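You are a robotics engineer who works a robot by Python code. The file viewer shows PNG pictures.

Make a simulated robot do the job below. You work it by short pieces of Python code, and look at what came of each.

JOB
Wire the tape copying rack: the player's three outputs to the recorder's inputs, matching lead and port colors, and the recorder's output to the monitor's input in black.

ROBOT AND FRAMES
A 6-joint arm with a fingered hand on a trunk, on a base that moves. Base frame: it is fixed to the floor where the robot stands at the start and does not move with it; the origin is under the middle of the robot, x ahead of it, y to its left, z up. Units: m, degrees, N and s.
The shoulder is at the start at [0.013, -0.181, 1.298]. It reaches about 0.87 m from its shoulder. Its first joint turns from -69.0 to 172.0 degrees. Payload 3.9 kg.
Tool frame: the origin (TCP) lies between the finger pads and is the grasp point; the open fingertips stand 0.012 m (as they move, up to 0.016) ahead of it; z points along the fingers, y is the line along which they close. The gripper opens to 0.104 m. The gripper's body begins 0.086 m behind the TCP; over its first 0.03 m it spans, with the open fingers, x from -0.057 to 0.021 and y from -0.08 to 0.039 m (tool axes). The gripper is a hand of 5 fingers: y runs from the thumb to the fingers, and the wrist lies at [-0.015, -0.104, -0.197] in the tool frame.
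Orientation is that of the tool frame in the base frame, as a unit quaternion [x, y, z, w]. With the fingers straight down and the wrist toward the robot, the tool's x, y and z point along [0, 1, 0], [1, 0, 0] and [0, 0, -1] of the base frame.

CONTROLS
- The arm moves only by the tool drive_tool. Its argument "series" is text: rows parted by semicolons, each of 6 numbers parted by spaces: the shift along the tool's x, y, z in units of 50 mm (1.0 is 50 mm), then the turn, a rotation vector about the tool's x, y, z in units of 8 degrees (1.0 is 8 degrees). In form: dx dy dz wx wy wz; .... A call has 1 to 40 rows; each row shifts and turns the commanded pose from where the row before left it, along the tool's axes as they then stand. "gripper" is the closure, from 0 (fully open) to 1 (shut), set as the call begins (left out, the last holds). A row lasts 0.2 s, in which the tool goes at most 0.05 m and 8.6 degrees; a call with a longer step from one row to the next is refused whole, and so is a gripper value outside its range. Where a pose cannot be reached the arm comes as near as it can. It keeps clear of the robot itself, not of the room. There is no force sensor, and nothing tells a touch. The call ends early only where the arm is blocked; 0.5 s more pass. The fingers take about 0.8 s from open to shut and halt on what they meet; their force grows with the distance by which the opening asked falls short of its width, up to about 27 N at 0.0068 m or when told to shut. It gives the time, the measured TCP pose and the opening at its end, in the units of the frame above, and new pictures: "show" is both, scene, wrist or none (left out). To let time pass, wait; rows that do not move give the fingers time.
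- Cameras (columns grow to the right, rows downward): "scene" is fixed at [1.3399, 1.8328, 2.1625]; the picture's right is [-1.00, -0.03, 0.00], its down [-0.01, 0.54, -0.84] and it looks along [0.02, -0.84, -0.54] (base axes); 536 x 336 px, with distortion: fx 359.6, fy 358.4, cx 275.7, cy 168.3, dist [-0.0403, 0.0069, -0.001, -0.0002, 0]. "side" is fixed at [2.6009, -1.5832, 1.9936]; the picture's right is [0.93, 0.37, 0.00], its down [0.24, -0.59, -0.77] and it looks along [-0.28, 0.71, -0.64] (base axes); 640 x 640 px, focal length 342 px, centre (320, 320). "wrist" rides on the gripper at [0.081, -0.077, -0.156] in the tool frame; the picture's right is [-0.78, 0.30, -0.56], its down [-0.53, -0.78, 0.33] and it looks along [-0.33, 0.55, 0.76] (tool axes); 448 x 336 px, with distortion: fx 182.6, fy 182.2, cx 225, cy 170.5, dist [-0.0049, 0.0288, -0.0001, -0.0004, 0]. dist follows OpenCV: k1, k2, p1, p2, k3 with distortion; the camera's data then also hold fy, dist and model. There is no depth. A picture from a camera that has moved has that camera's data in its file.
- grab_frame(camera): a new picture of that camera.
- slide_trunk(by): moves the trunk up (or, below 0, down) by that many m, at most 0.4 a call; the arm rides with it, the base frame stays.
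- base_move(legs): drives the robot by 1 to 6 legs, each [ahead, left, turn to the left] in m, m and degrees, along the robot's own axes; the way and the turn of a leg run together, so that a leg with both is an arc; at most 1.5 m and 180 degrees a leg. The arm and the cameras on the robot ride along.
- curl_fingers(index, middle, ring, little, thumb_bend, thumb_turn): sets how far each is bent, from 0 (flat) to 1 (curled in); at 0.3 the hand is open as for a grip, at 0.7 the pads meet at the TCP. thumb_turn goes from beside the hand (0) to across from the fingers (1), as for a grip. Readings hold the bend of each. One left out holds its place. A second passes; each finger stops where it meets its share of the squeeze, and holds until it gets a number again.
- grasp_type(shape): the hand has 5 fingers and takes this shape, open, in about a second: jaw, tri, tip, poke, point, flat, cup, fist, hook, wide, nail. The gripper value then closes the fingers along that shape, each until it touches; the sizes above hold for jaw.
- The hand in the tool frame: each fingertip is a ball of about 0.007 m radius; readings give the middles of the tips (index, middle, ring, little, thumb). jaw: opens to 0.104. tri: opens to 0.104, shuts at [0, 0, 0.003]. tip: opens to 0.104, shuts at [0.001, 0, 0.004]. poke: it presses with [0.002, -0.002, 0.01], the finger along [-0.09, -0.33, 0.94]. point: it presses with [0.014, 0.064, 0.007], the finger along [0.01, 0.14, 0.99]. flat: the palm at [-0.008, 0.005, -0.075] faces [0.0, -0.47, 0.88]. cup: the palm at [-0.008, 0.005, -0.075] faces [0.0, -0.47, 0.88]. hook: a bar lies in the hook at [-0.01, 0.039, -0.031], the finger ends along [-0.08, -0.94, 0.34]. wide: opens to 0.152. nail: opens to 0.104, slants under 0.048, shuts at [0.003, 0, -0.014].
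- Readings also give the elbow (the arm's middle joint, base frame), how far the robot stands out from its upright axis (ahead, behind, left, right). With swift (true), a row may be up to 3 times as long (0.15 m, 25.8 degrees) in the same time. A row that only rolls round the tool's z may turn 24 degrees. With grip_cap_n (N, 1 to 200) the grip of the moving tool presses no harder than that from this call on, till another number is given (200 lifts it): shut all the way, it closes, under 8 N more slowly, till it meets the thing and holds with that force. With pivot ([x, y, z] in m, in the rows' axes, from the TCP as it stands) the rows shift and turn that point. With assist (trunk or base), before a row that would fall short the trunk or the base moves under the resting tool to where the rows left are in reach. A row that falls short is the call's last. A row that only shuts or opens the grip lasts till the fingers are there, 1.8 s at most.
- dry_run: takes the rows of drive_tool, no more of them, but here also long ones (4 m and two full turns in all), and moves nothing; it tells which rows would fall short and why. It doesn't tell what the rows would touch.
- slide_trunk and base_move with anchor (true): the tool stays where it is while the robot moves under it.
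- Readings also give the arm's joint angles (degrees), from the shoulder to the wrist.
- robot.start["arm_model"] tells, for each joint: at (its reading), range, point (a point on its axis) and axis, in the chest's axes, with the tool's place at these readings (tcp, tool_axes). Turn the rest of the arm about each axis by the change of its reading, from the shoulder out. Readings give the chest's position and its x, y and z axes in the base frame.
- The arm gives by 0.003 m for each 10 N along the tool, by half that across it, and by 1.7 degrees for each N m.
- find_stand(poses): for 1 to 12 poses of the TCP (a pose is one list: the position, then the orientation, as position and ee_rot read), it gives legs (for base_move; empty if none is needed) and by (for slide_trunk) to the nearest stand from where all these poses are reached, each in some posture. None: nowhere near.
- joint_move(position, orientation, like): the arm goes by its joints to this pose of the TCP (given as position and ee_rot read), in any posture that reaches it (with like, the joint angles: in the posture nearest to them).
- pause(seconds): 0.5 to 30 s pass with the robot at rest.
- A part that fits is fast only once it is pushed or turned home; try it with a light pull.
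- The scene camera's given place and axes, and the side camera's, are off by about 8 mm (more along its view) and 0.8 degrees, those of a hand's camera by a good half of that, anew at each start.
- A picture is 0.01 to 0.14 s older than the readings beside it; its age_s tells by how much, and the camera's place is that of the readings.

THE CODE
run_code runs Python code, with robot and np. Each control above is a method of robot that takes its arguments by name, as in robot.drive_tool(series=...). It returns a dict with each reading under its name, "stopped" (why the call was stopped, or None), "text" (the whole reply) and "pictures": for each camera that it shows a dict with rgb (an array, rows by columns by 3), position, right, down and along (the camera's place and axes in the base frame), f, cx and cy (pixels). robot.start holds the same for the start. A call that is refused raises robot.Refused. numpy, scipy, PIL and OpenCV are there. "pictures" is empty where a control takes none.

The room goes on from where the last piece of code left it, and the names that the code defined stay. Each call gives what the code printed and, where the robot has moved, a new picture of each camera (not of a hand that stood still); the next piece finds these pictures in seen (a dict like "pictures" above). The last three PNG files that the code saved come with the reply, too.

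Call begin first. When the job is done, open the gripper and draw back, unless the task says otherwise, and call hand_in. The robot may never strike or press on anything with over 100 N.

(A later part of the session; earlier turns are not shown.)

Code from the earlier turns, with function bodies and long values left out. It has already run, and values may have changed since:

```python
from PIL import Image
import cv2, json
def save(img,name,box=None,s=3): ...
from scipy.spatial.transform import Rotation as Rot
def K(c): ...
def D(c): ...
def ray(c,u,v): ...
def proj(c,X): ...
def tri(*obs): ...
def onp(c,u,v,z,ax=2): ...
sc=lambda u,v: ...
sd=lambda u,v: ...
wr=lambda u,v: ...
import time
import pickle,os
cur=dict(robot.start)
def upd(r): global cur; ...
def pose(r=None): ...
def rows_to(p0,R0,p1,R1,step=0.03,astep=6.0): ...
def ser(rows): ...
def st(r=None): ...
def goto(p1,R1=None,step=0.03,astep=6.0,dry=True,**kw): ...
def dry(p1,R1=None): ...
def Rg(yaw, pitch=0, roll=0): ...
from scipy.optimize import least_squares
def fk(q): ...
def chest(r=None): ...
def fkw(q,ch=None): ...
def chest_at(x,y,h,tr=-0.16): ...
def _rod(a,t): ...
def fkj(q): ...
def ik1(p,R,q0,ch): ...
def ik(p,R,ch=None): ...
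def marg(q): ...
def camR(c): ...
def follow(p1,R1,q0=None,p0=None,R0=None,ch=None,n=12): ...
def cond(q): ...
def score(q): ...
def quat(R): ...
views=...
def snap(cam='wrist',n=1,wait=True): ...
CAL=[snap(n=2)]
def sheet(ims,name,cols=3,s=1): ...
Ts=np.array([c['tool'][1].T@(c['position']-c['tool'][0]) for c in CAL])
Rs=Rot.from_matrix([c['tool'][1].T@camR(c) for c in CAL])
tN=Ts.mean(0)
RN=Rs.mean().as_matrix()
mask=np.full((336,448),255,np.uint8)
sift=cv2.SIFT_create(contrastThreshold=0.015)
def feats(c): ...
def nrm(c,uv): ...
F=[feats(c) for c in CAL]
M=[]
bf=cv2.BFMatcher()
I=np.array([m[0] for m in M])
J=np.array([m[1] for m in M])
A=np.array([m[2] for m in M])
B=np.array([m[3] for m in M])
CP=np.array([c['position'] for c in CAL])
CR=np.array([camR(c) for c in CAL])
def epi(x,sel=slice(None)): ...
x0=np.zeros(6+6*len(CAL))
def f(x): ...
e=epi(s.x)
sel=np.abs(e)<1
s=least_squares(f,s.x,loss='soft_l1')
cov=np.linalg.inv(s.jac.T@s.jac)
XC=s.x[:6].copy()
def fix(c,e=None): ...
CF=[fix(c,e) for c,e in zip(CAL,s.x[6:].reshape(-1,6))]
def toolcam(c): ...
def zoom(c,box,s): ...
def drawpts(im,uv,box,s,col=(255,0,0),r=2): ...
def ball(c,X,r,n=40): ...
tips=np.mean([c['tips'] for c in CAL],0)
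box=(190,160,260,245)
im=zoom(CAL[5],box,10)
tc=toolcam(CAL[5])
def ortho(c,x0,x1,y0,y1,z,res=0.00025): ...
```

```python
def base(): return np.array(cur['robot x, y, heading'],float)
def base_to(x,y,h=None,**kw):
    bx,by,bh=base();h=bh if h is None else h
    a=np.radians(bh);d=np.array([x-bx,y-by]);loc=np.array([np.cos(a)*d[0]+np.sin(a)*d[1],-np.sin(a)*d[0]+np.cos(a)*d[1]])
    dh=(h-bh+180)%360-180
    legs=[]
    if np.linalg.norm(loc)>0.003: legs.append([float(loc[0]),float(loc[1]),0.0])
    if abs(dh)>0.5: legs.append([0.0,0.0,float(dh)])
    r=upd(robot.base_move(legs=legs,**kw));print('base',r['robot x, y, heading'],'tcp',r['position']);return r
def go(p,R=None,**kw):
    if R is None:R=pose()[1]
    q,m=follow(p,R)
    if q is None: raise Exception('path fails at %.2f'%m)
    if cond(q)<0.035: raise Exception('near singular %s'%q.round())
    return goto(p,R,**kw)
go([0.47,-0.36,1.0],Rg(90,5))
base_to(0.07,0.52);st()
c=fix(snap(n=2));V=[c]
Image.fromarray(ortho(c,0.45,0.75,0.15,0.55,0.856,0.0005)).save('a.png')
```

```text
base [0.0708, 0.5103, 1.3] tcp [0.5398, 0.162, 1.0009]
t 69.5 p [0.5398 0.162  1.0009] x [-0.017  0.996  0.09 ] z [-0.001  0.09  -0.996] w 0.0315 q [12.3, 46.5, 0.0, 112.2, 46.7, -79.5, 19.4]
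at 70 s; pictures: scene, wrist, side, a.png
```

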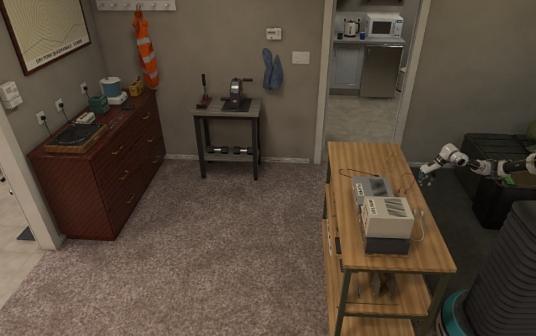

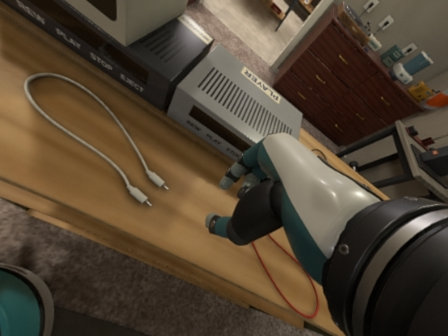

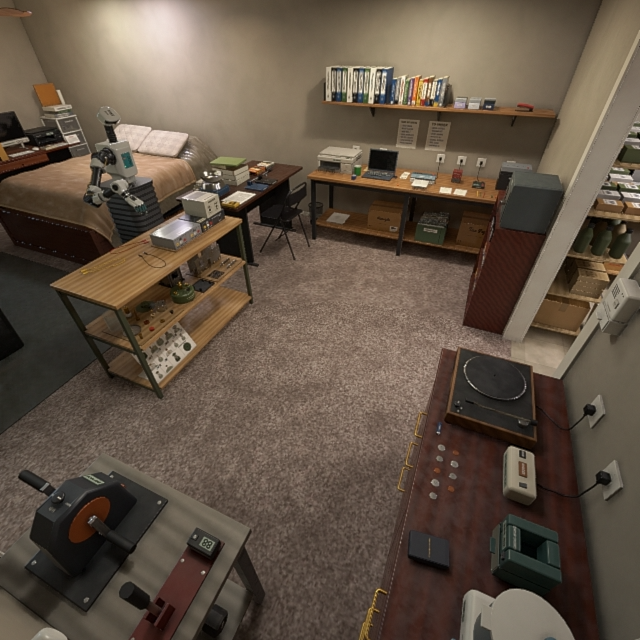

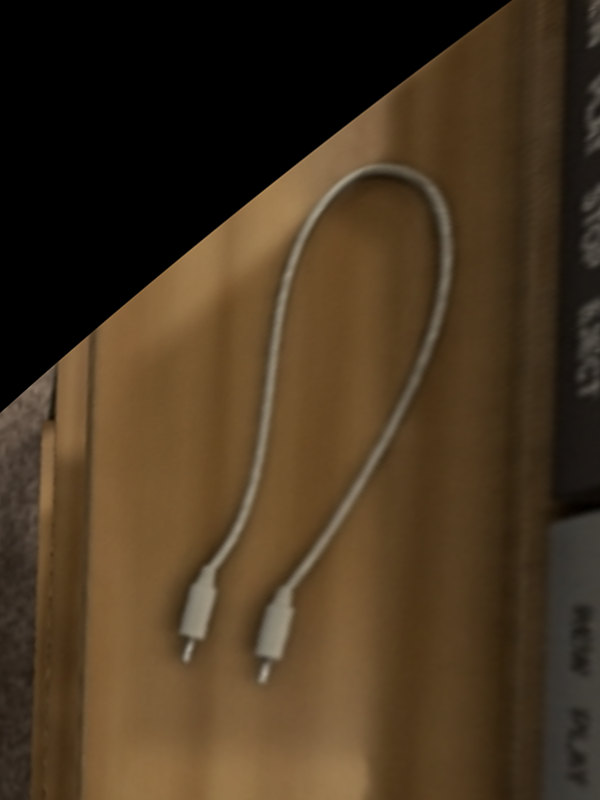

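```python
DIM=dict(rb=0.006,hb=0.013,rp=0.002,lp=0.012,rt=0.004,lt=0.011)
_t=np.linspace(0,2*np.pi,28,endpoint=False)[:,None]
def circ(c,a,r):
    u=np.cross(a,[0.13,0.21,0.97]);u/=np.linalg.norm(u);v=np.cross(a,u);return c+r*(np.cos(_t)*u+np.sin(_t)*v)
def pj(c,X):
    Q=(np.atleast_2d(X)-c['position'])@camR(c);x=Q[:,0]/Q[:,2];y=Q[:,1]/Q[:,2];k=D(c);r2=x*x+y*y;g=1+k[0]*r2+k[1]*r2*r2
    return np.c_[(x*g+2*k[2]*x*y+k[3]*(r2+2*x*x))*c['f']+c['cx'],(y*g+k[2]*(r2+2*y*y)+2*k[3]*x*y)*c.get('fy',c['f'])+c['cy']]
def hull(uv): return cv2.convexHull(uv.astype(np.float32))[:,0].astype(float)
def parts(cam,c,a,d=None):
    d=d or DIM
    body=np.r_[circ(c+a*d['hb'],a,d['rb']),circ(c-a*d['hb'],a,d['rb'])]
    tipc=c+a*(d['hb']+d['lp'])
    pin=np.r_[circ(c+a*d['hb'],a,d['rp']),circ(tipc-a*d['rp'],a,d['rp']),circ(tipc-a*d['rp']*0.3,a,d['rp']*0.7),[tipc]]
    boot=np.r_[circ(c-a*d['hb'],a,d['rt']*1.15),circ(c-a*(d['hb']+d['lt']),a,d['rt']*0.85)]
    return [hull(pj(cam,x)) for x in (body,pin,boot)]
from scipy.special import erf
def cover(poly,G,sig):
    e=np.roll(poly,-1,0)-poly;L=np.linalg.norm(e,axis=1);ok=L>1e-4;e=e[ok]/L[ok,None];p=poly[ok]
    n=np.c_[e[:,1],-e[:,0]]
    if ((p.mean(0)-p)*n).sum()>0:n=-n
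    dd=(G@n.T-(p*n).sum(1)).max(1)
    return 0.5-0.5*erf(dd/(sig*1.414)),dd
def featimg(rgb,wi=0.15):
    f=rgb.astype(float)+6;L=np.log(f);m=L.mean(2,keepdims=True)
    return np.concatenate([L-m,wi*m],2)
class PV:
    def __init__(s,cam,c,a,pad=3.5,excl=None,wi=0.15,front=None):
        s.cam=cam;ps=parts(cam,c,a);al=np.concatenate(ps);lo=np.floor(al.min(0)-6).astype(int);hi=np.ceil(al.max(0)+6).astype(int)
        lo=np.maximum(lo,0);hi=np.minimum(hi,[447,335])
        X,Y=np.meshgrid(np.arange(lo[0],hi[0]+1),np.arange(lo[1],hi[1]+1));G=np.c_[X.ravel(),Y.ravel()].astype(float)
        dd=np.minimum(cover(ps[0],G,1)[1],cover(ps[1],G,1)[1]);ok=dd<pad
        if excl is not None: ok&=excl[G[:,1].astype(int),G[:,0].astype(int)]>0
        s.G=G[ok];s.F=featimg(cam['rgb'],wi)[s.G[:,1].astype(int),s.G[:,0].astype(int)];s.box=(lo[0],lo[1],hi[0],hi[1])
    def res(s,c,a,d=None,sig=0.7):
        ps=parts(s.cam,c,a,d);b,p,t=[cover(x,s.G,sig)[0] for x in ps]
        b=np.maximum(b,t)
        if (s.cam['position']-c)@a>(d or DIM)['hb']: b=b*(1-p)
        else: p=p*(1-b)
        g=(s.G-s.G.mean(0))/20
        A=np.c_[b,p,np.ones(len(b)),g*(1-b)[:,None]]
        w=np.linalg.lstsq(A,s.F,rcond=None)[0]
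        return (A@w-s.F).ravel()
def dirv(yaw,el=0):
    y,e=np.radians([yaw,el]);return np.array([np.cos(y)*np.cos(e),np.sin(y)*np.cos(e),np.sin(e)])
def show_plug(cam,c,a,s=10,half=26):
    u,v=pj(cam,c+a*0.004)[0];box=(u-half,v-half,u+half,v+half);im=zoom(cam,box,s)
    for p in parts(cam,c,a)[:2]: cv2.polylines(im,[np.round((p-box[:2])*s*16).astype(np.int32)],True,(0,255,255),1,cv2.LINE_AA,4)
    return im
def fit_flat(cams,x,y,yaw,z,freez=False,dims=False,wi=0.15,excl=None):
    v=np.array([x*1e3,y*1e3,yaw,z*1e3]+[DIM[k]*1e3 for k in('rb','hb','rp','lp')]);free=[0,1,2]+([3] if freez else [])+([4,5,6,7] if dims else [])
    def un(w):
        u=v.copy();u[free]=w;d=dict(DIM,rb=u[4]/1e3,hb=u[5]/1e3,rp=u[6]/1e3,lp=u[7]/1e3);return u[[0,1,3]]/1e3,dirv(u[2]),d
    for sig,pad in((2.0,6),(1.2,4.5),(0.75,3.5)):
        c,a,d=un(v[free]);pv=[PV(cam,c,a,pad,excl=mask if excl is None else excl,wi=wi) for cam in cams];v0=v[free].copy()
        r=least_squares(lambda w:np.concatenate([p.res(*un(v0+w),sig=sig) for p in pv]),np.zeros(len(free)),jac='3-point',diff_step=None,x_scale=1,max_nfev=25,method='trf') if False else lm(lambda w:np.concatenate([p.res(*un(v0+w),sig=sig) for p in pv]),len(free))
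        v[free]=v0+r
    return v
def lm(f,n,h=0.08,it=12):
    x=np.zeros(n);r=f(x);lam=1e-3
    for k in range(it):
        Jm=np.stack([(f(x+h*e)-r)/h for e in np.eye(n)],1);H=Jm.T@Jm;g=Jm.T@r
        for j in range(6):
            dx=-np.linalg.solve(H+lam*np.diag(np.diag(H))+1e-9*np.eye(n),g);r2=f(x+dx)
            if r2@r2<r@r: x=x+dx;r=r2;lam/=3;break
            lam*=6
        else: break
        if np.abs(dx).max()<0.01:break
    return x
t0=time.time()
print(fit_flat([CF[i] for i in (3,4,6,10,11)],0.533,-0.418,-112,0.856,True,True))
print(fit_flat([CF[i] for i in (4,5,8,9,10,11)],0.568,-0.434,-112,0.856,True,True))
print(fit_flat([CF[i] for i in (0,1,4,5,6,7)],0.743,-0.093,172,0.856,True,True))
print(fit_flat([CF[i] for i in (0,3,6,7)],0.632,0.038,68,0.856,True,True))
for x,y in((0.549,0.244),(0.5875,0.234)): print(fit_flat(V,x,y,-105,0.856))
print(time.time()-t0)
```

```text
[ 533.7969 -414.0928 -111.4405  854.0163    6.8338   13.851     2.3476
   14.7077]
[ 570.2947 -429.4942 -111.14    854.4932    6.9211   12.9708    2.611
   15.89  ]
[737.8587 -95.3932 169.6912 855.1077   4.1175   6.8079   1.5785  17.8953]
[629.0773  32.4352  67.0771 853.5396   6.0821  12.6031   2.0355  14.2031]
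[ 548.5917  244.3428 -104.2153  856.        6.       13.        2.
   12.    ]
[ 586.784   234.1637 -104.2815  856.        6.       13.        2.
   12.    ]
14.760246753692627
at 70 s; pictures: none, as the robot has not moved
```

```python
go([0.55,0.16,0.88],Rg(80,0));go([0.55,0.16,0.866],Rg(80,0),step=0.005);st()
z0=pose()[0][2]
for i in range(10):
    r=upd(robot.drive_tool(series='0 0 0.02 0 0 0'));upd(robot.pause(seconds=0.5))
    cmd=z0-0.001*(i+1);print(round(cmd,4),r['position'],cur['position'],cur['ee_rot'],cur['fingertips'][0],cur['fingertips'][4])
    if cur['position'][2]-cmd>0.002:break
c=snap(n=2);save(c['rgb'],'a.png',(170,140,280,260),7)
r=upd(robot.drive_tool(series='0 0 -0.4 0 0 0'));st()
```

```text
t 73.3 p [0.5485 0.1599 0.8633] x [ 0.17   0.985 -0.004] z [ 0.001 -0.004 -1.   ] w 0.0315 q [8.8, 25.3, 0.0, 98.4, 17.6, -70.2, 15.2]
0.8623 [0.5492, 0.1611, 0.864] [0.5492, 0.1611, 0.8642] [0.765, 0.644, -0.001, 0.002] [-0.0002, 0.0209, 0.0042] [0.0, -0.0235, 0.0026]
0.8613 [0.5505, 0.1613, 0.8636] [0.5504, 0.1614, 0.8636] [0.765, 0.644, -0.001, 0.002] [-0.0002, 0.0209, 0.0042] [0.0, -0.0235, 0.0026]
t 76.7 p [0.5485 0.1606 0.8828] x [ 0.171  0.985 -0.005] z [ 0.002 -0.006 -1.   ] w 0.0315 q [9.2, 26.6, 0.0, 100.9, 18.6, -72.9, 16.2]
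at 77 s; pictures: scene, wrist, side, a.png
```

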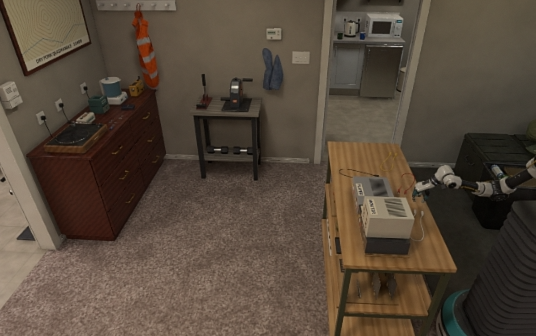

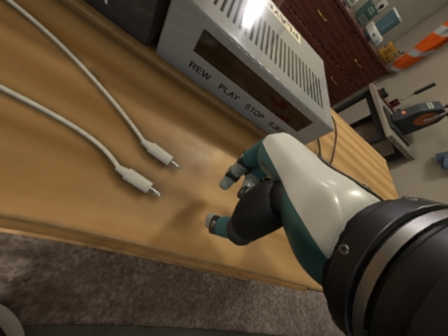

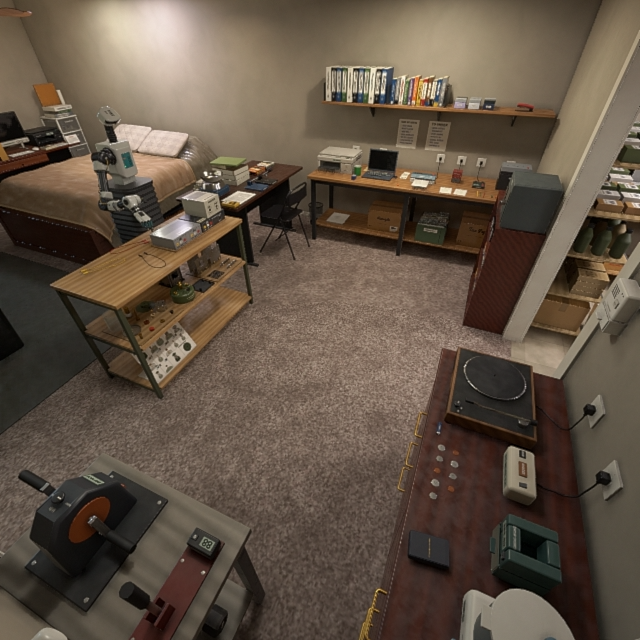

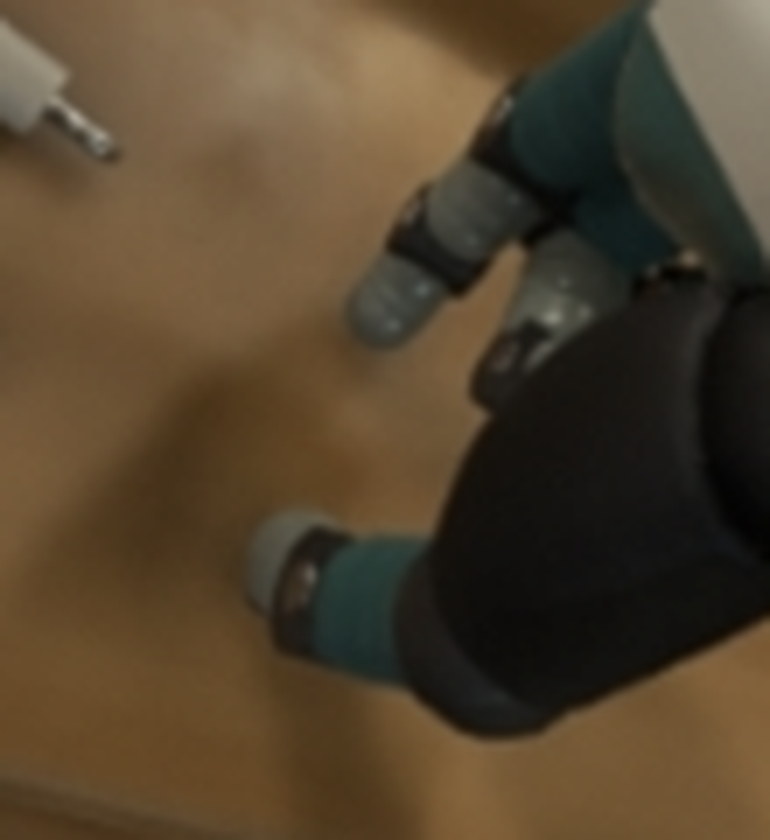

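```python
def steps(vec,n,cam=False):
    p0,R0=pose();out=[]
    for i in range(n):
        upd(robot.drive_tool(series=ser([list(np.array(vec)/0.05)+[0,0,0]])));upd(robot.pause(seconds=0.5))
        p,R=pose();out.append(np.r_[R0.T@(p-p0)*1000,np.degrees(Rot.from_matrix(R0.T@R).as_rotvec())])
    return np.array(out).round(2)
print(steps([0,0,0],3))
print(steps([0,0,0.001],7));print(steps([0,0,-0.001],7));print(steps([0,0.001,0],5));print(steps([0,-0.001,0],5))
```

```text
[[ 0.02  0.1   0.2   0.09  0.07 -0.  ]
 [ 0.1  -0.02  0.3   0.09  0.07 -0.  ]
 [ 0.1  -0.02  0.3   0.09  0.07 -0.  ]]
[[-0.17  0.74  1.5   0.    0.    0.  ]
 [ 0.65  1.41  0.5   0.    0.    0.  ]
 [ 0.54  1.32  2.    0.    0.    0.  ]
 [ 0.41 -0.07  3.3   0.    0.    0.  ]
 [-0.39 -0.65  5.1   0.    0.    0.  ]
 [-1.21  1.12  5.01  0.    0.    0.  ]
 [ 0.01  0.5   6.1   0.    0.    0.  ]]
[[ 0.34 -0.36 -0.2   0.    0.    0.  ]
 [ 0.88 -0.15 -2.3   0.    0.    0.  ]
 [-1.06 -0.83 -0.9   0.    0.    0.  ]
 [-0.24  1.06 -4.2   0.    0.    0.  ]
 [-0.8   0.14 -4.    0.    0.    0.  ]
 [-1.37 -0.16 -6.19  0.    0.    0.  ]
 [-0.04 -0.09 -5.9   0.    0.    0.  ]]
[[-0.23  1.05 -0.4   0.    0.    0.  ]
 [ 0.13  2.52 -0.5   0.    0.    0.  ]
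 [-0.44  3.33 -0.89  0.    0.    0.  ]
 [ 0.09  4.04 -0.09  0.    0.    0.  ]
 [-0.32  4.62 -0.59  0.    0.    0.  ]]
[[-0.21  0.54  0.1   0.    0.    0.  ]
 [ 1.08 -0.19 -0.5   0.    0.    0.  ]
 [ 1.62 -1.2   0.89  0.    0.    0.  ]
 [ 1.08 -3.13 -0.41  0.    0.    0.  ]
 [ 0.54 -3.34  0.29  0.    0.    0.  ]]
at 104 s; pictures: scene, wrist, side
```

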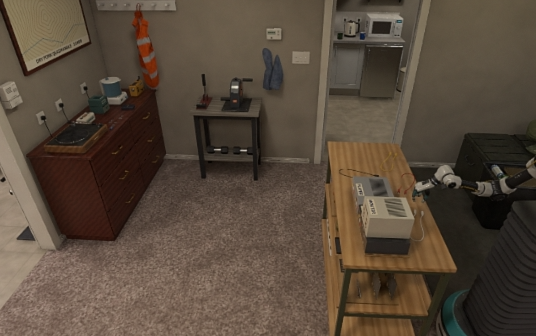

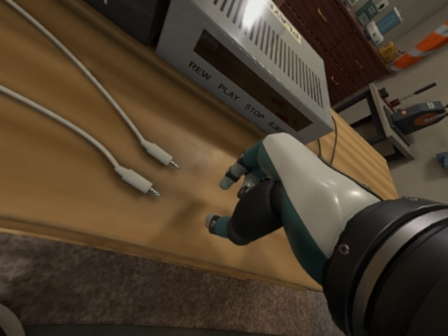

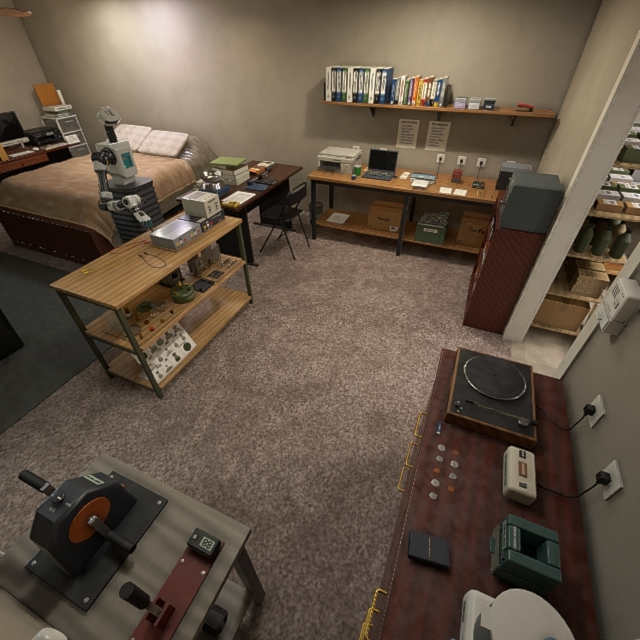

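```python
def fit3(cam,c,a,wi=0.15):
    # in-plane position only
    v=fit_flat([cam],c[0],c[1],a,c[2]);return v[:3]
out=[]
for i in range(8):
    upd(robot.drive_tool(series=ser([[0.02 if i<4 else -0.02,0,0,0,0,0]])))
    c=snap(n=1);cf=fix(c)
    out.append(np.r_[np.array(cur['position'])*1e3,c['position']*1e3,fit3(cf,[0.5486,0.2443,0.854],-104.2)[:2],pj(cf,np.r_[fit3(cf,[0.5486,0.2443,0.854],-104.2)[:2]/1e3,0.854])[0],c['along']*1e3])
out=np.array(out);print((out-out.mean(0)).round(2));print(out.mean(0))
```

```text
[[ 0.39 -0.74  0.09 -0.4  -1.62 -0.14 -0.37 -0.68 -0.81 -0.3  -0.13  0.2
  -0.29]
 [-0.11  0.16  0.09  0.2   0.18 -0.54  0.86  0.36 -0.02 -0.75  0.27 -0.7
   0.61]
 [-0.31  0.46 -0.01  0.7   1.77 -0.44  0.25  1.34  0.58  0.38 -0.43  0.6
  -0.69]
 [ 0.89  1.76  0.09  0.4   1.27  0.86  0.08 -0.07  0.94  1.2   1.07  0.1
   0.61]
 [ 0.09  0.06 -0.31 -0.3  -0.53  0.46 -0.08 -1.1   0.58  0.23  0.18  0.2
   0.11]
 [ 0.09  0.06 -0.31 -0.3  -0.53  0.46 -0.07 -1.08  0.54  0.21  0.27  0.1
   0.21]
 [-0.01 -0.14  0.39  0.6   0.18 -0.64  0.12  0.51 -0.13 -0.05 -0.23  1.
  -0.79]
 [-1.01 -1.64 -0.01 -0.9  -0.73 -0.04 -0.79  0.73 -1.67 -0.92 -1.03 -1.5
   0.21]]
[ 550.1125  163.1375  883.2125  487.9     257.725  1038.6375  549.6697
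  242.538   139.8705  182.5741  490.525  -429.     -758.5125]
at 112 s; pictures: scene, wrist, side
```

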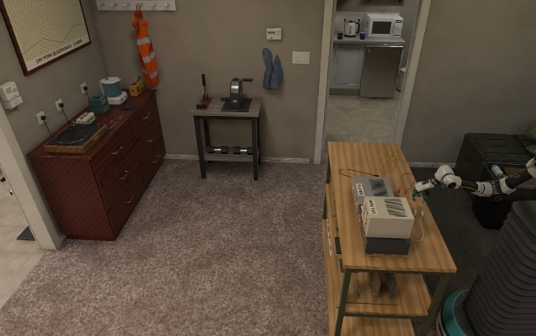

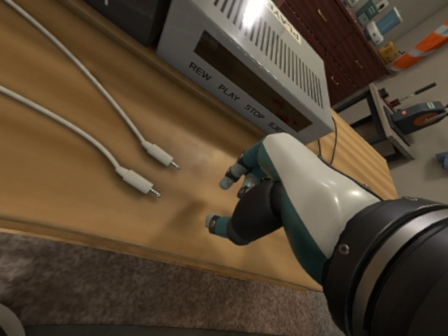

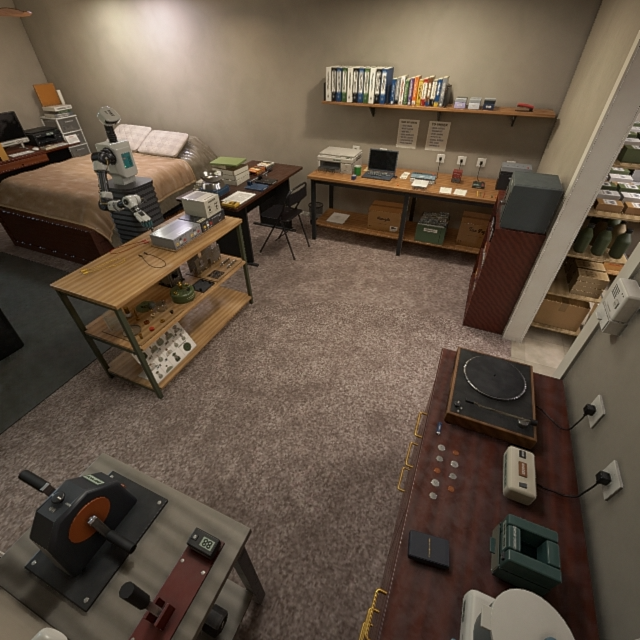

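```python
CMD=[np.array([0.5501,0.1619,0.8832]),pose()[1]]
def sync(k=1.0):
    p,R=pose();CMD[0]=CMD[0]+k*(p-CMD[0]);CMD[1]=CMD[1]@Rot.from_rotvec(k*Rot.from_matrix(CMD[1].T@R).as_rotvec()).as_matrix()
def goto(p1,R1=None,step=0.03,astep=6.0,k=0.3,**kw):
    p0,R0=CMD
    if R1 is None:R1=R0
    p1=np.array(p1,float);rows=rows_to(p0,R0,p1,R1,step,astep)
    for i in range(0,len(rows),40):
        r=upd(robot.drive_tool(series=ser(rows[i:i+40]),**kw))
        if r.get('stopped'):
            sync();raise Exception('stopped: '+r['text'])
    CMD[0]=p1;CMD[1]=R1
    e=np.linalg.norm(pose()[0]-p1)
    if e>0.005: print('!! pose error',(pose()[0]-p1).round(4),r['text'].split('\n')[-1])
    if k: sync(k)
    return r
def go(p,R=None,**kw):
    if R is None:R=CMD[1]
    q,m=follow(p,R)
    if q is None: raise Exception('path fails at %.2f'%m)
    if cond(q)<0.035: raise Exception('near singular %s'%q.round())
    return goto(p,R,**kw)
def rel(d,**kw): 
    kw.setdefault('k',0);kw.setdefault('step',0.005);return goto(CMD[0]+np.array(d),**kw)
_bt=base_to
def base_to(*a,**kw):
    r=_bt(*a,**kw);upd(robot.pause(seconds=0.5));sync();return r
def grip(g,**kw): return upd(robot.drive_tool(series='0 0 0 0 0 0',gripper=g,**kw))
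rel([0,0,0.866-CMD[0][2]])
for i in range(11):
    c=snap(n=1);cf=fix(c);w=fit3(cf,[0.5496,0.2425,0.854],-104.2)
    print(round(CMD[0][2],4),cur['position'],round(c['position'][2]-0.1554,4),pj(cf,np.r_[w[:2]/1e3,0.854])[0].round(2),cur['fingertips'][0],cur['fingertips'][4])
    if i<10: rel([0,0,-0.001])
rel([0,0,0.025]);st()
```

```text
0.866 [0.5502, 0.1609, 0.8651] 0.8656 [141.56 176.16] [-0.0002, 0.0209, 0.0042] [0.0, -0.0235, 0.0026]
0.865 [0.5502, 0.1609, 0.8651] 0.8656 [141.53 176.17] [-0.0002, 0.0209, 0.0042] [0.0, -0.0235, 0.0026]
0.864 [0.5495, 0.1601, 0.8641] 0.8626 [142.39 175.62] [-0.0002, 0.0209, 0.0042] [0.0, -0.0235, 0.0026]
0.863 [0.5491, 0.1597, 0.8635] 0.8642 [142.28 174.94] [-0.0002, 0.0209, 0.0042] [0.0, -0.0235, 0.0026]
0.862 [0.5506, 0.1615, 0.8628] 0.8621 [142.26 175.62] [-0.0002, 0.0209, 0.0042] [0.0, -0.0235, 0.0026]
0.861 [0.5492, 0.1614, 0.8621] 0.8608 [142.75 174.94] [-0.0002, 0.0209, 0.0042] [0.0, -0.0235, 0.0026]
0.86 [0.5502, 0.1618, 0.8633] 0.8607 [142.12 174.74] [-0.0003, 0.0222, 0.0041] [-0.0004, -0.0245, 0.0038]
0.859 [0.5502, 0.1596, 0.8618] 0.8616 [141.94 174.81] [0.0004, 0.0236, 0.0039] [0.0001, -0.0231, 0.0033]
0.858 [0.5504, 0.1597, 0.8617] 0.8614 [141.91 175.17] [0.0004, 0.0236, 0.0039] [0.0001, -0.0231, 0.0033]
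!! pose error [ 0.0005 -0.0022  0.0046] chest axes: [[0.9998, 0.018, -0.0025], [-0.018, 0.9996, -0.0229], [0.0021, 0.023, 0.9997]]
0.857 [0.5509, 0.1594, 0.8615] 0.8612 [141.49 175.49] [0.0002, 0.0222, 0.0038] [-0.0003, -0.0241, 0.0037]
!! pose error [ 0.0023 -0.0007  0.0063] chest axes: [[0.9998, 0.0181, -0.0024], [-0.0181, 0.9996, -0.0231], [0.002, 0.0231, 0.9997]]
0.856 [0.5524, 0.1616, 0.8628] 0.8607 [142.15 176.53] [-0.0003, 0.0212, 0.0044] [0.0002, -0.0241, 0.0027]
t 126.1 p [0.5497 0.1607 0.8816] x [ 0.173  0.985 -0.004] z [ 0.004 -0.005 -1.   ] w 0.0314 q [9.4, 26.4, 0.0, 100.4, 18.5, -72.7, 16.0]
at 126 s; pictures: scene, wrist, side
```

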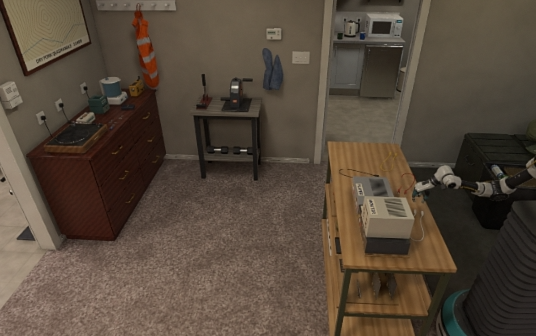

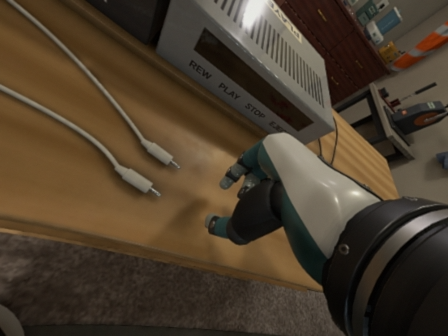

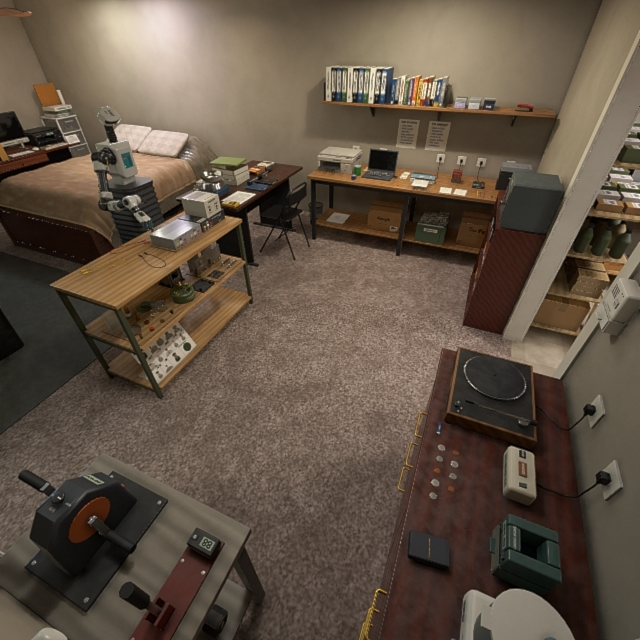

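```python
DIM.update(rb=0.0062,hb=0.013,rp=0.002,lp=0.0135)
LM={'y1':([533.8,-414.1,-111.4],(3,4,5,6,10,11)),'y2':([570.3,-429.5,-111.1],(4,5,8,9,10,11)),'r1':([629.1,32.4,67.1],(0,3,6,7)),'r2':([592,47,70],(3,6,7))}
OB=[]
for n,(v,vs) in LM.items():
    for i in vs:
        w=fit_flat([CF[i]],v[0]/1e3,v[1]/1e3,v[2],0.854);X=np.r_[w[:2]/1e3,0.854];d=camR(CF[i]).T@(X-CF[i]['position']);OB.append((list(LM).index(n),i,d/np.linalg.norm(d)))
        print(n,i,w[:3].round(1),end='; ')
print()
n=len(CAL)
def lmres(x,L):
    dR=Rot.from_rotvec(x[3:6]).as_matrix();e=x[6:].reshape(n,6);Pp=CP+CR@x[:3]+e[:,:3];Rr=Rot.from_rotvec(e[:,3:]).as_matrix()@CR@dR
    o=[]
    for k,i,d in OB:
        q=Rr[i].T@(L[k]-Pp[i]);o.append((q/np.linalg.norm(q)-d)*182)
    return np.concatenate(o)
L0=np.array([[v[0]/1e3,v[1]/1e3,0.856] for v,_ in LM.values()])
sub=np.where(sel)[0][::2]
for zs in (1,0.0005):
    def f(y):
        x=y[:-12];L=y[-12:].reshape(4,3)
        return np.r_[epi(x,sub)/0.25,lmres(x,L)/0.25,(L[:,2]-0.8565)/zs,x[:3]/0.005,x[3:6]/0.008,(x[6:].reshape(-1,6)/np.array([6e-4]*3+[1.2e-3]*3)).ravel()]
    s2=least_squares(f,np.r_[s.x,L0.ravel()],loss='soft_l1',x_scale=1e-3)
    print(s2.cost,s2.x[:3]*1e3,np.degrees(s2.x[3:6]),s2.x[-12:].reshape(4,3)[:,2],np.sqrt(np.diag(np.linalg.inv(s2.jac.T@s2.jac)))[:6]*1e3,np.abs(lmres(s2.x[:-12],s2.x[-12:].reshape(4,3))).max())
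print(s2.x[6:-12].reshape(-1,6)*1000)
XC=s2.x[:6].copy();CF=[fix(c,e) for c,e in zip(CAL,s2.x[6:-12].reshape(-1,6))]
box=(190,160,260,245);im=zoom(CAL[5],box,8);tc=toolcam(CAL[5]);print(tc['position'])
for k in (0,4): drawpts(im,ball(tc,tips[k],0.007),box,8)
Image.fromarray(im).save('a.png')
```

```text
y1 3 [ 532.6 -414.6 -110. ]; y1 4 [ 533.8 -415.1 -110.8]; y1 5 [ 532.6 -414.8 -109.7]; y1 6 [ 533.8 -416.  -113.1]; y1 10 [ 533.3 -415.2 -110.7]; y1 11 [ 533.2 -414.4 -110.3]; y2 4 [ 571.1 -429.4 -111.3]; y2 5 [ 569.9 -429.3 -109.3]; y2 8 [ 570.  -429.3 -110.6]; y2 9 [ 569.3 -430.3 -109.7]; y2 10 [ 570.8 -429.7 -111.3]; y2 11 [ 570.3 -431.  -110.5]; r1 0 [628.9  32.1  66.6]; r1 3 [629.1  31.3  65.1]; r1 6 [628.9  32.   67.5]; r1 7 [628.7  31.2  66.4]; r2 3 [590.7  43.7  66.3]; r2 6 [591.5  45.3  67.3]; r2 7 [591.7  45.2  67.3]; 
545.7961081572355 [ 4.0714  1.6739 -8.4155] [-0.1871  0.1356  0.2939] [0.8539 0.853  0.8533 0.8501] [0.476  0.6044 0.8157 0.7873 0.8841 1.3008] 0.620197053562926
549.9335713377118 [ 4.447   1.6272 -9.027 ] [-0.1851  0.1402  0.3037] [0.8564 0.8561 0.8565 0.8564] [0.4374 0.6213 0.8405 0.7926 0.8903 1.3023] 0.685821424309083
[[ 1.1732  0.9127 -0.1732  0.2727 -0.8296 -0.7088]
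 [ 0.0386 -0.1749 -0.6005 -0.7461 -0.5078  0.317 ]
 [-0.0162  0.311   0.1997 -0.0375 -0.9426  1.059 ]
 [-0.3789  0.772   0.4377  0.3176  0.2725  0.1726]
 [-1.3363 -0.582   0.4741  0.9809  1.0862 -0.3643]
 [-0.8719 -0.4578 -0.0284  0.0788 -0.5059 -0.0462]
 [-0.0082 -0.2449 -0.5255 -0.8591 -0.3607 -2.0115]
 [ 0.6781  0.1228 -0.9022 -0.16   -0.0893 -1.6769]
 [ 0.5261  1.6222  2.4814  0.8474  0.3438  3.5712]
 [-0.143  -0.1616  2.2713  0.3362 -0.0459  0.8286]
 [-0.282  -0.2929 -0.0578 -1.177   1.3275 -0.6701]
 [ 0.4561 -0.4101  0.2998  0.4298  0.0237  0.3059]]
[ 0.0803 -0.0826 -0.1642]
at 126 s; pictures: a.png
```

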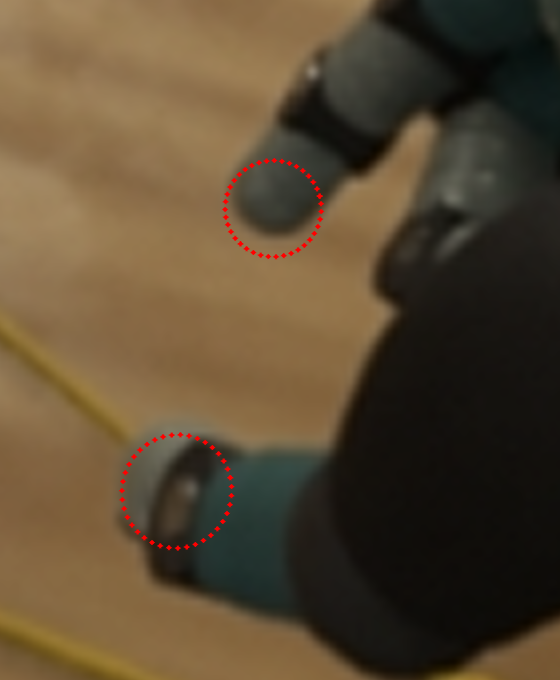

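```python
ZP=0.8565
c=fix(snap(n=2));w=fit_flat([c],0.549,0.243,-104,ZP);print(w[:3])
R=Rg(w[2]+180,0,0)
grip(0.76);print(cur['fingertips'],cur['gripper_width'])
def mid(): 
    t=np.array(cur['fingertips']);return (t[0]+t[4])/2
pc=np.r_[w[:2]/1e3,ZP]
off=R@np.array([0,mid()[1],0])
go([pc[0]-off[0],pc[1]-off[1],0.885],R);go([pc[0]-off[0],pc[1]-off[1],0.8625],R,step=0.005,k=0)
c=fix(snap(n=2));st()
Image.fromarray(show_plug(c,pc,dirv(w[2]),10,40)).save('a.png')
```

```text
[ 548.3534  242.238  -104.5755]
[[0.0007, 0.0178, 0.004], [-0.0084, -0.004, -0.0471], [-0.0253, -0.0067, -0.0546], [-0.0373, -0.0085, -0.0619], [0.0004, -0.0197, 0.0027]] 0.0227
t 130.8 p [0.5493 0.2417 0.8634] x [0.255 0.967 0.006] z [ 0.001  0.006 -1.   ] w 0.0229 q [10.0, 9.2, 0.0, 101.8, 0.2, -76.1, 17.7]
at 131 s; pictures: scene, wrist, side, a.png
```

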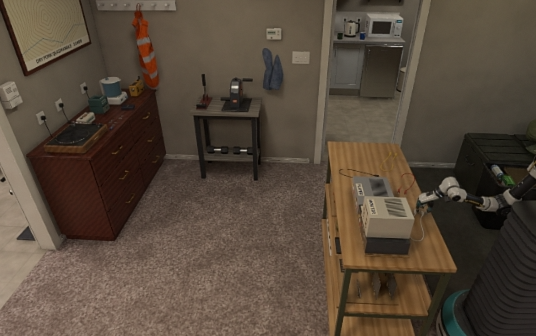

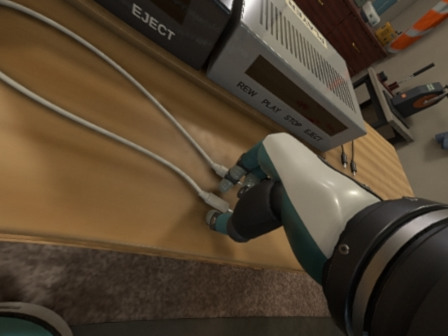

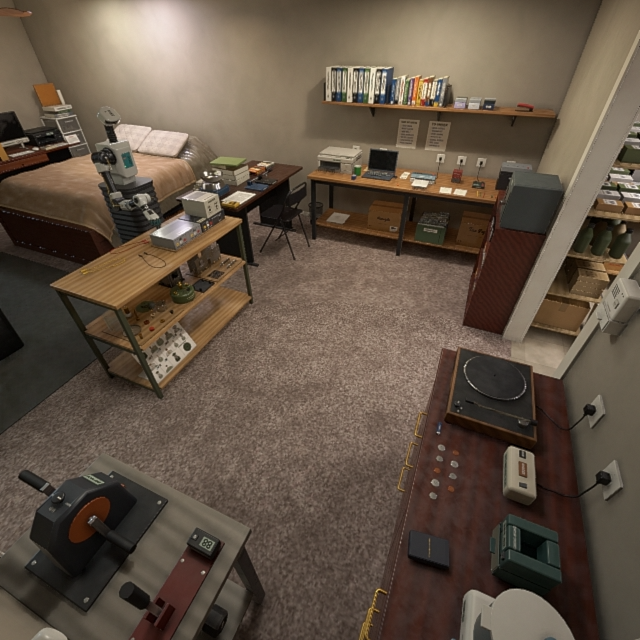

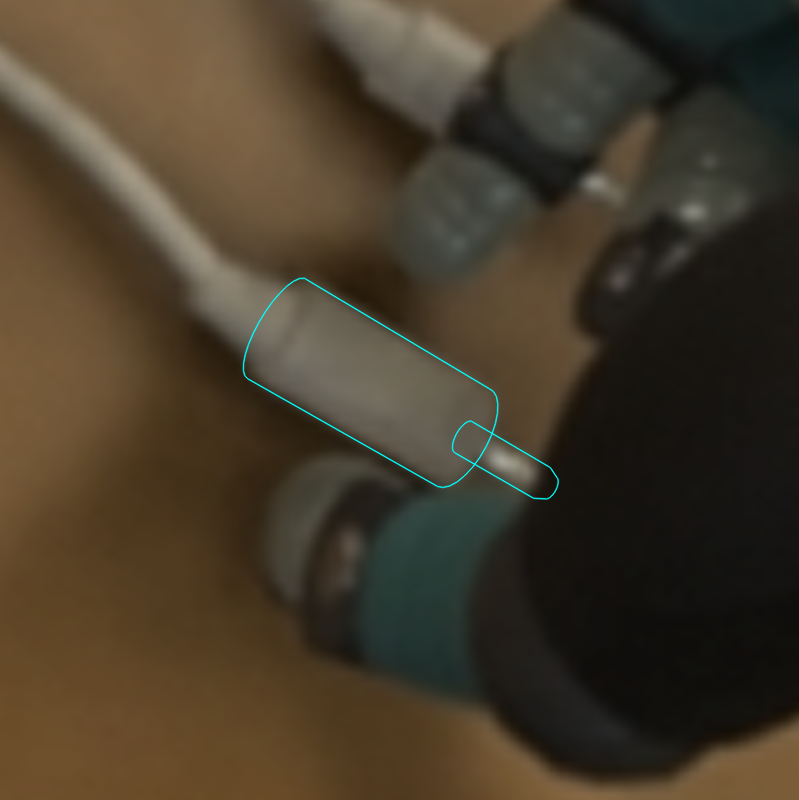

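```python
rel([0,0,-0.0015]);st()
r=grip(1.0,grip_cap_n=12);print(cur['fingertips'],cur['gripper_width'])
c1=fix(snap(n=2));st()
rel([0,0,0.02]);c2=fix(snap(n=2));print(cur['fingertips'],cur['gripper_width']);st()
sheet([zoom(c,(180,160,260,240),8) for c in(c1,c2)],'a.png',2)
```

```text
t 131.8 p [0.549  0.2411 0.8609] x [0.255 0.967 0.006] z [ 0.004  0.005 -1.   ] w 0.025 q [9.9, 9.4, 0.0, 101.7, 0.4, -75.7, 17.8]
[[0.0001, 0.0106, 0.0042], [-0.0084, -0.004, -0.0471], [-0.0253, -0.0067, -0.0546], [-0.0368, -0.008, -0.0612], [0.0001, -0.0133, 0.0031]] 0.0086
t 133.0 p [0.5495 0.241  0.8608] x [0.255 0.967 0.006] z [ 0.001  0.006 -1.   ] w 0.0087 q [9.9, 9.4, 0.0, 101.6, 0.3, -75.6, 17.8]
[[0.001, 0.009, 0.0043], [-0.0079, -0.0017, -0.0593], [-0.025, -0.0049, -0.0647], [-0.037, -0.0049, -0.0703], [-0.0005, -0.0118, 0.0022]] 0.0087
t 135.0 p [0.5497 0.2411 0.8809] x [0.255 0.967 0.007] z [-0.     0.007 -1.   ] w 0.0087 q [10.9, 9.7, 0.0, 104.0, 0.8, -79.2, 17.7]
at 135 s; pictures: scene, wrist, side, a.png
```

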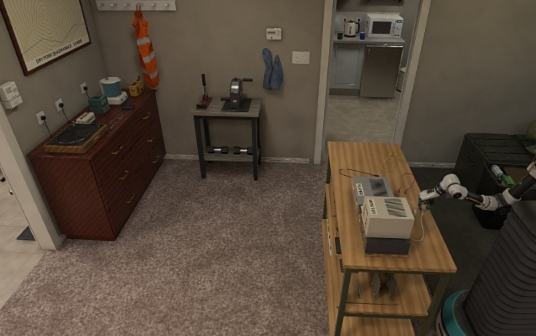

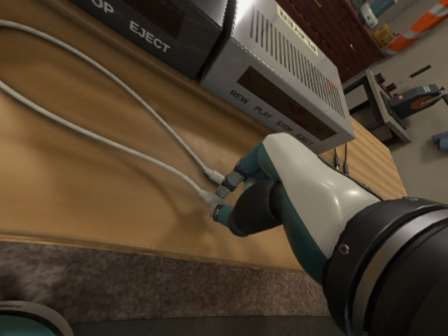

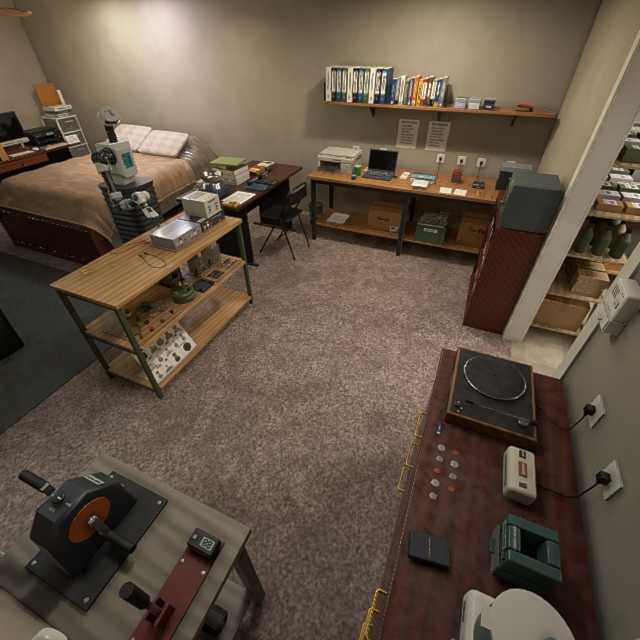

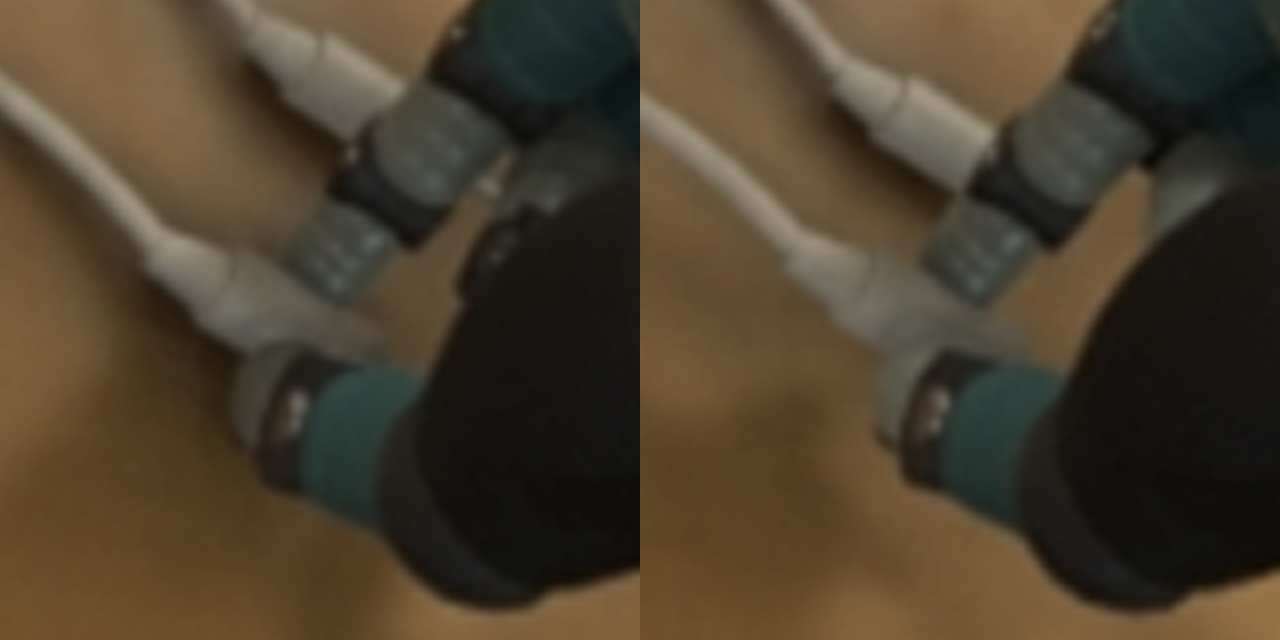

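```python
go([0.55,0.2,1.0],Rg(80,0,-10),step=0.02);c3=fix(snap(n=2));print(cur['gripper_width']);st()
Image.fromarray(zoom(c3,(180,160,260,240),8)).save('a.png')
for roll in (-30,-50,-70):
  for p in ([0.58,0.2,1.45],[0.62,0.25,1.45]):
    R=Rg(85,0,roll);q,m=follow(p,R,n=20);print(roll,p,R[:,2].round(2),None if q is None else (q.round(),round(cond(q),3)),m)
```

```text
0.0087
t 138.0 p [0.5495 0.1997 1.0011] x [0.177 0.984 0.001] z [ 0.17  -0.029 -0.985] w 0.0087 q [11.2, 27.1, 0.0, 119.2, 15.0, -83.2, 22.7]
-30 [0.58, 0.2, 1.45] [ 0.5  -0.04 -0.87] None 0.9
-30 [0.62, 0.25, 1.45] [ 0.5  -0.04 -0.87] (array([  83.,   11.,    0.,   95.,    6., -111.,    3.]), np.float64(0.118)) 2.130258456845297
-50 [0.58, 0.2, 1.45] [ 0.76 -0.07 -0.64] (array([ 65.,  31.,   0., 118.,  23., -94.,  16.]), np.float64(0.073)) 13.969219788927063
-50 [0.62, 0.25, 1.45] [ 0.76 -0.07 -0.64] (array([ 69.,  14.,   0., 112.,   8., -94.,   7.]), np.float64(0.102)) 17.15503365610533
-70 [0.58, 0.2, 1.45] [ 0.94 -0.08 -0.34] (array([ 46.,  40.,   0., 125.,  14., -63.,  28.]), np.float64(0.06)) 10.689686029461143
-70 [0.62, 0.25, 1.45] [ 0.94 -0.08 -0.34] (array([ 54.,  17.,   0., 120.,   4., -67.,  11.]), np.float64(0.098)) 13.75439195846755
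at 138 s; pictures: scene, wrist, side, a.png
```

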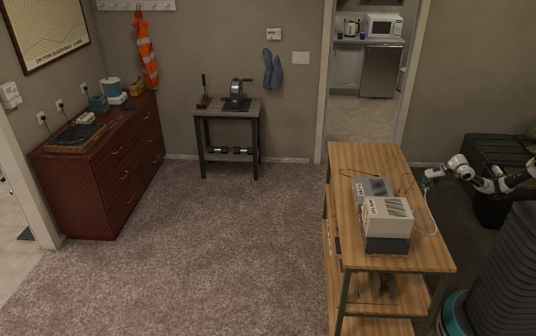

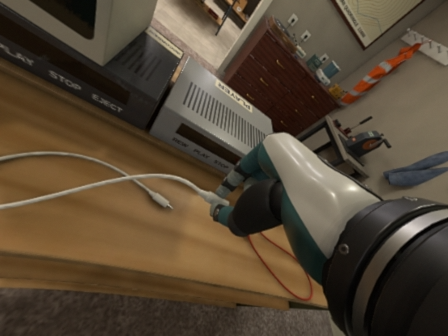

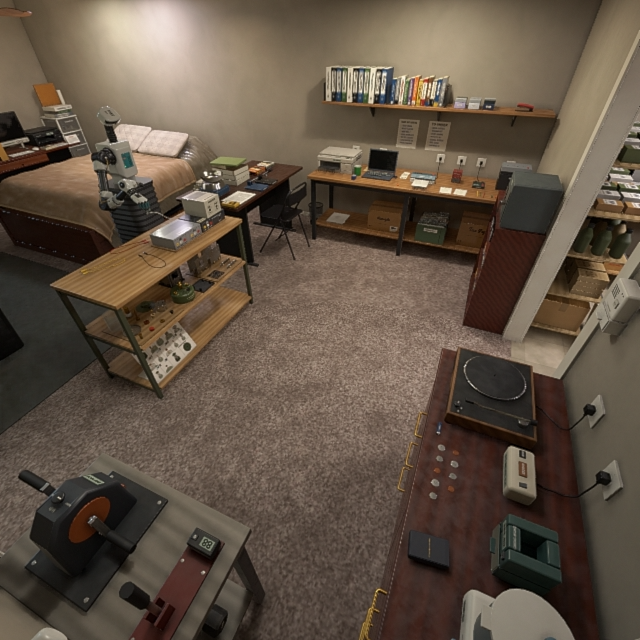

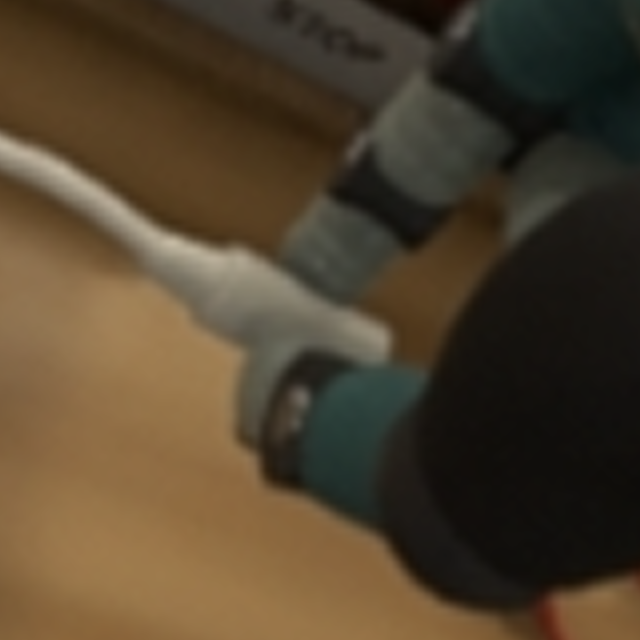

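```python
go([0.58,0.2,1.22],Rg(83,0,-30),step=0.015)
go([0.6,0.2,1.45],Rg(85,0,-55),step=0.015);upd(robot.pause(seconds=2));st()
a=snap('scene',2,False);b=snap('side',2,False)
sheet([zoom(a,(376,80,536,280),4),zoom(b,(80,80,240,280),4)],'a.png',2)
```

```text
t 149.5 p [0.5995 0.1985 1.4495] x [0.085 0.996 0.006] z [ 0.814 -0.066 -0.577] w 0.0003 q [60.3, 30.1, 0.0, 118.3, 19.7, -85.2, 15.8]
at 150 s; pictures: scene, wrist, side, a.png
```

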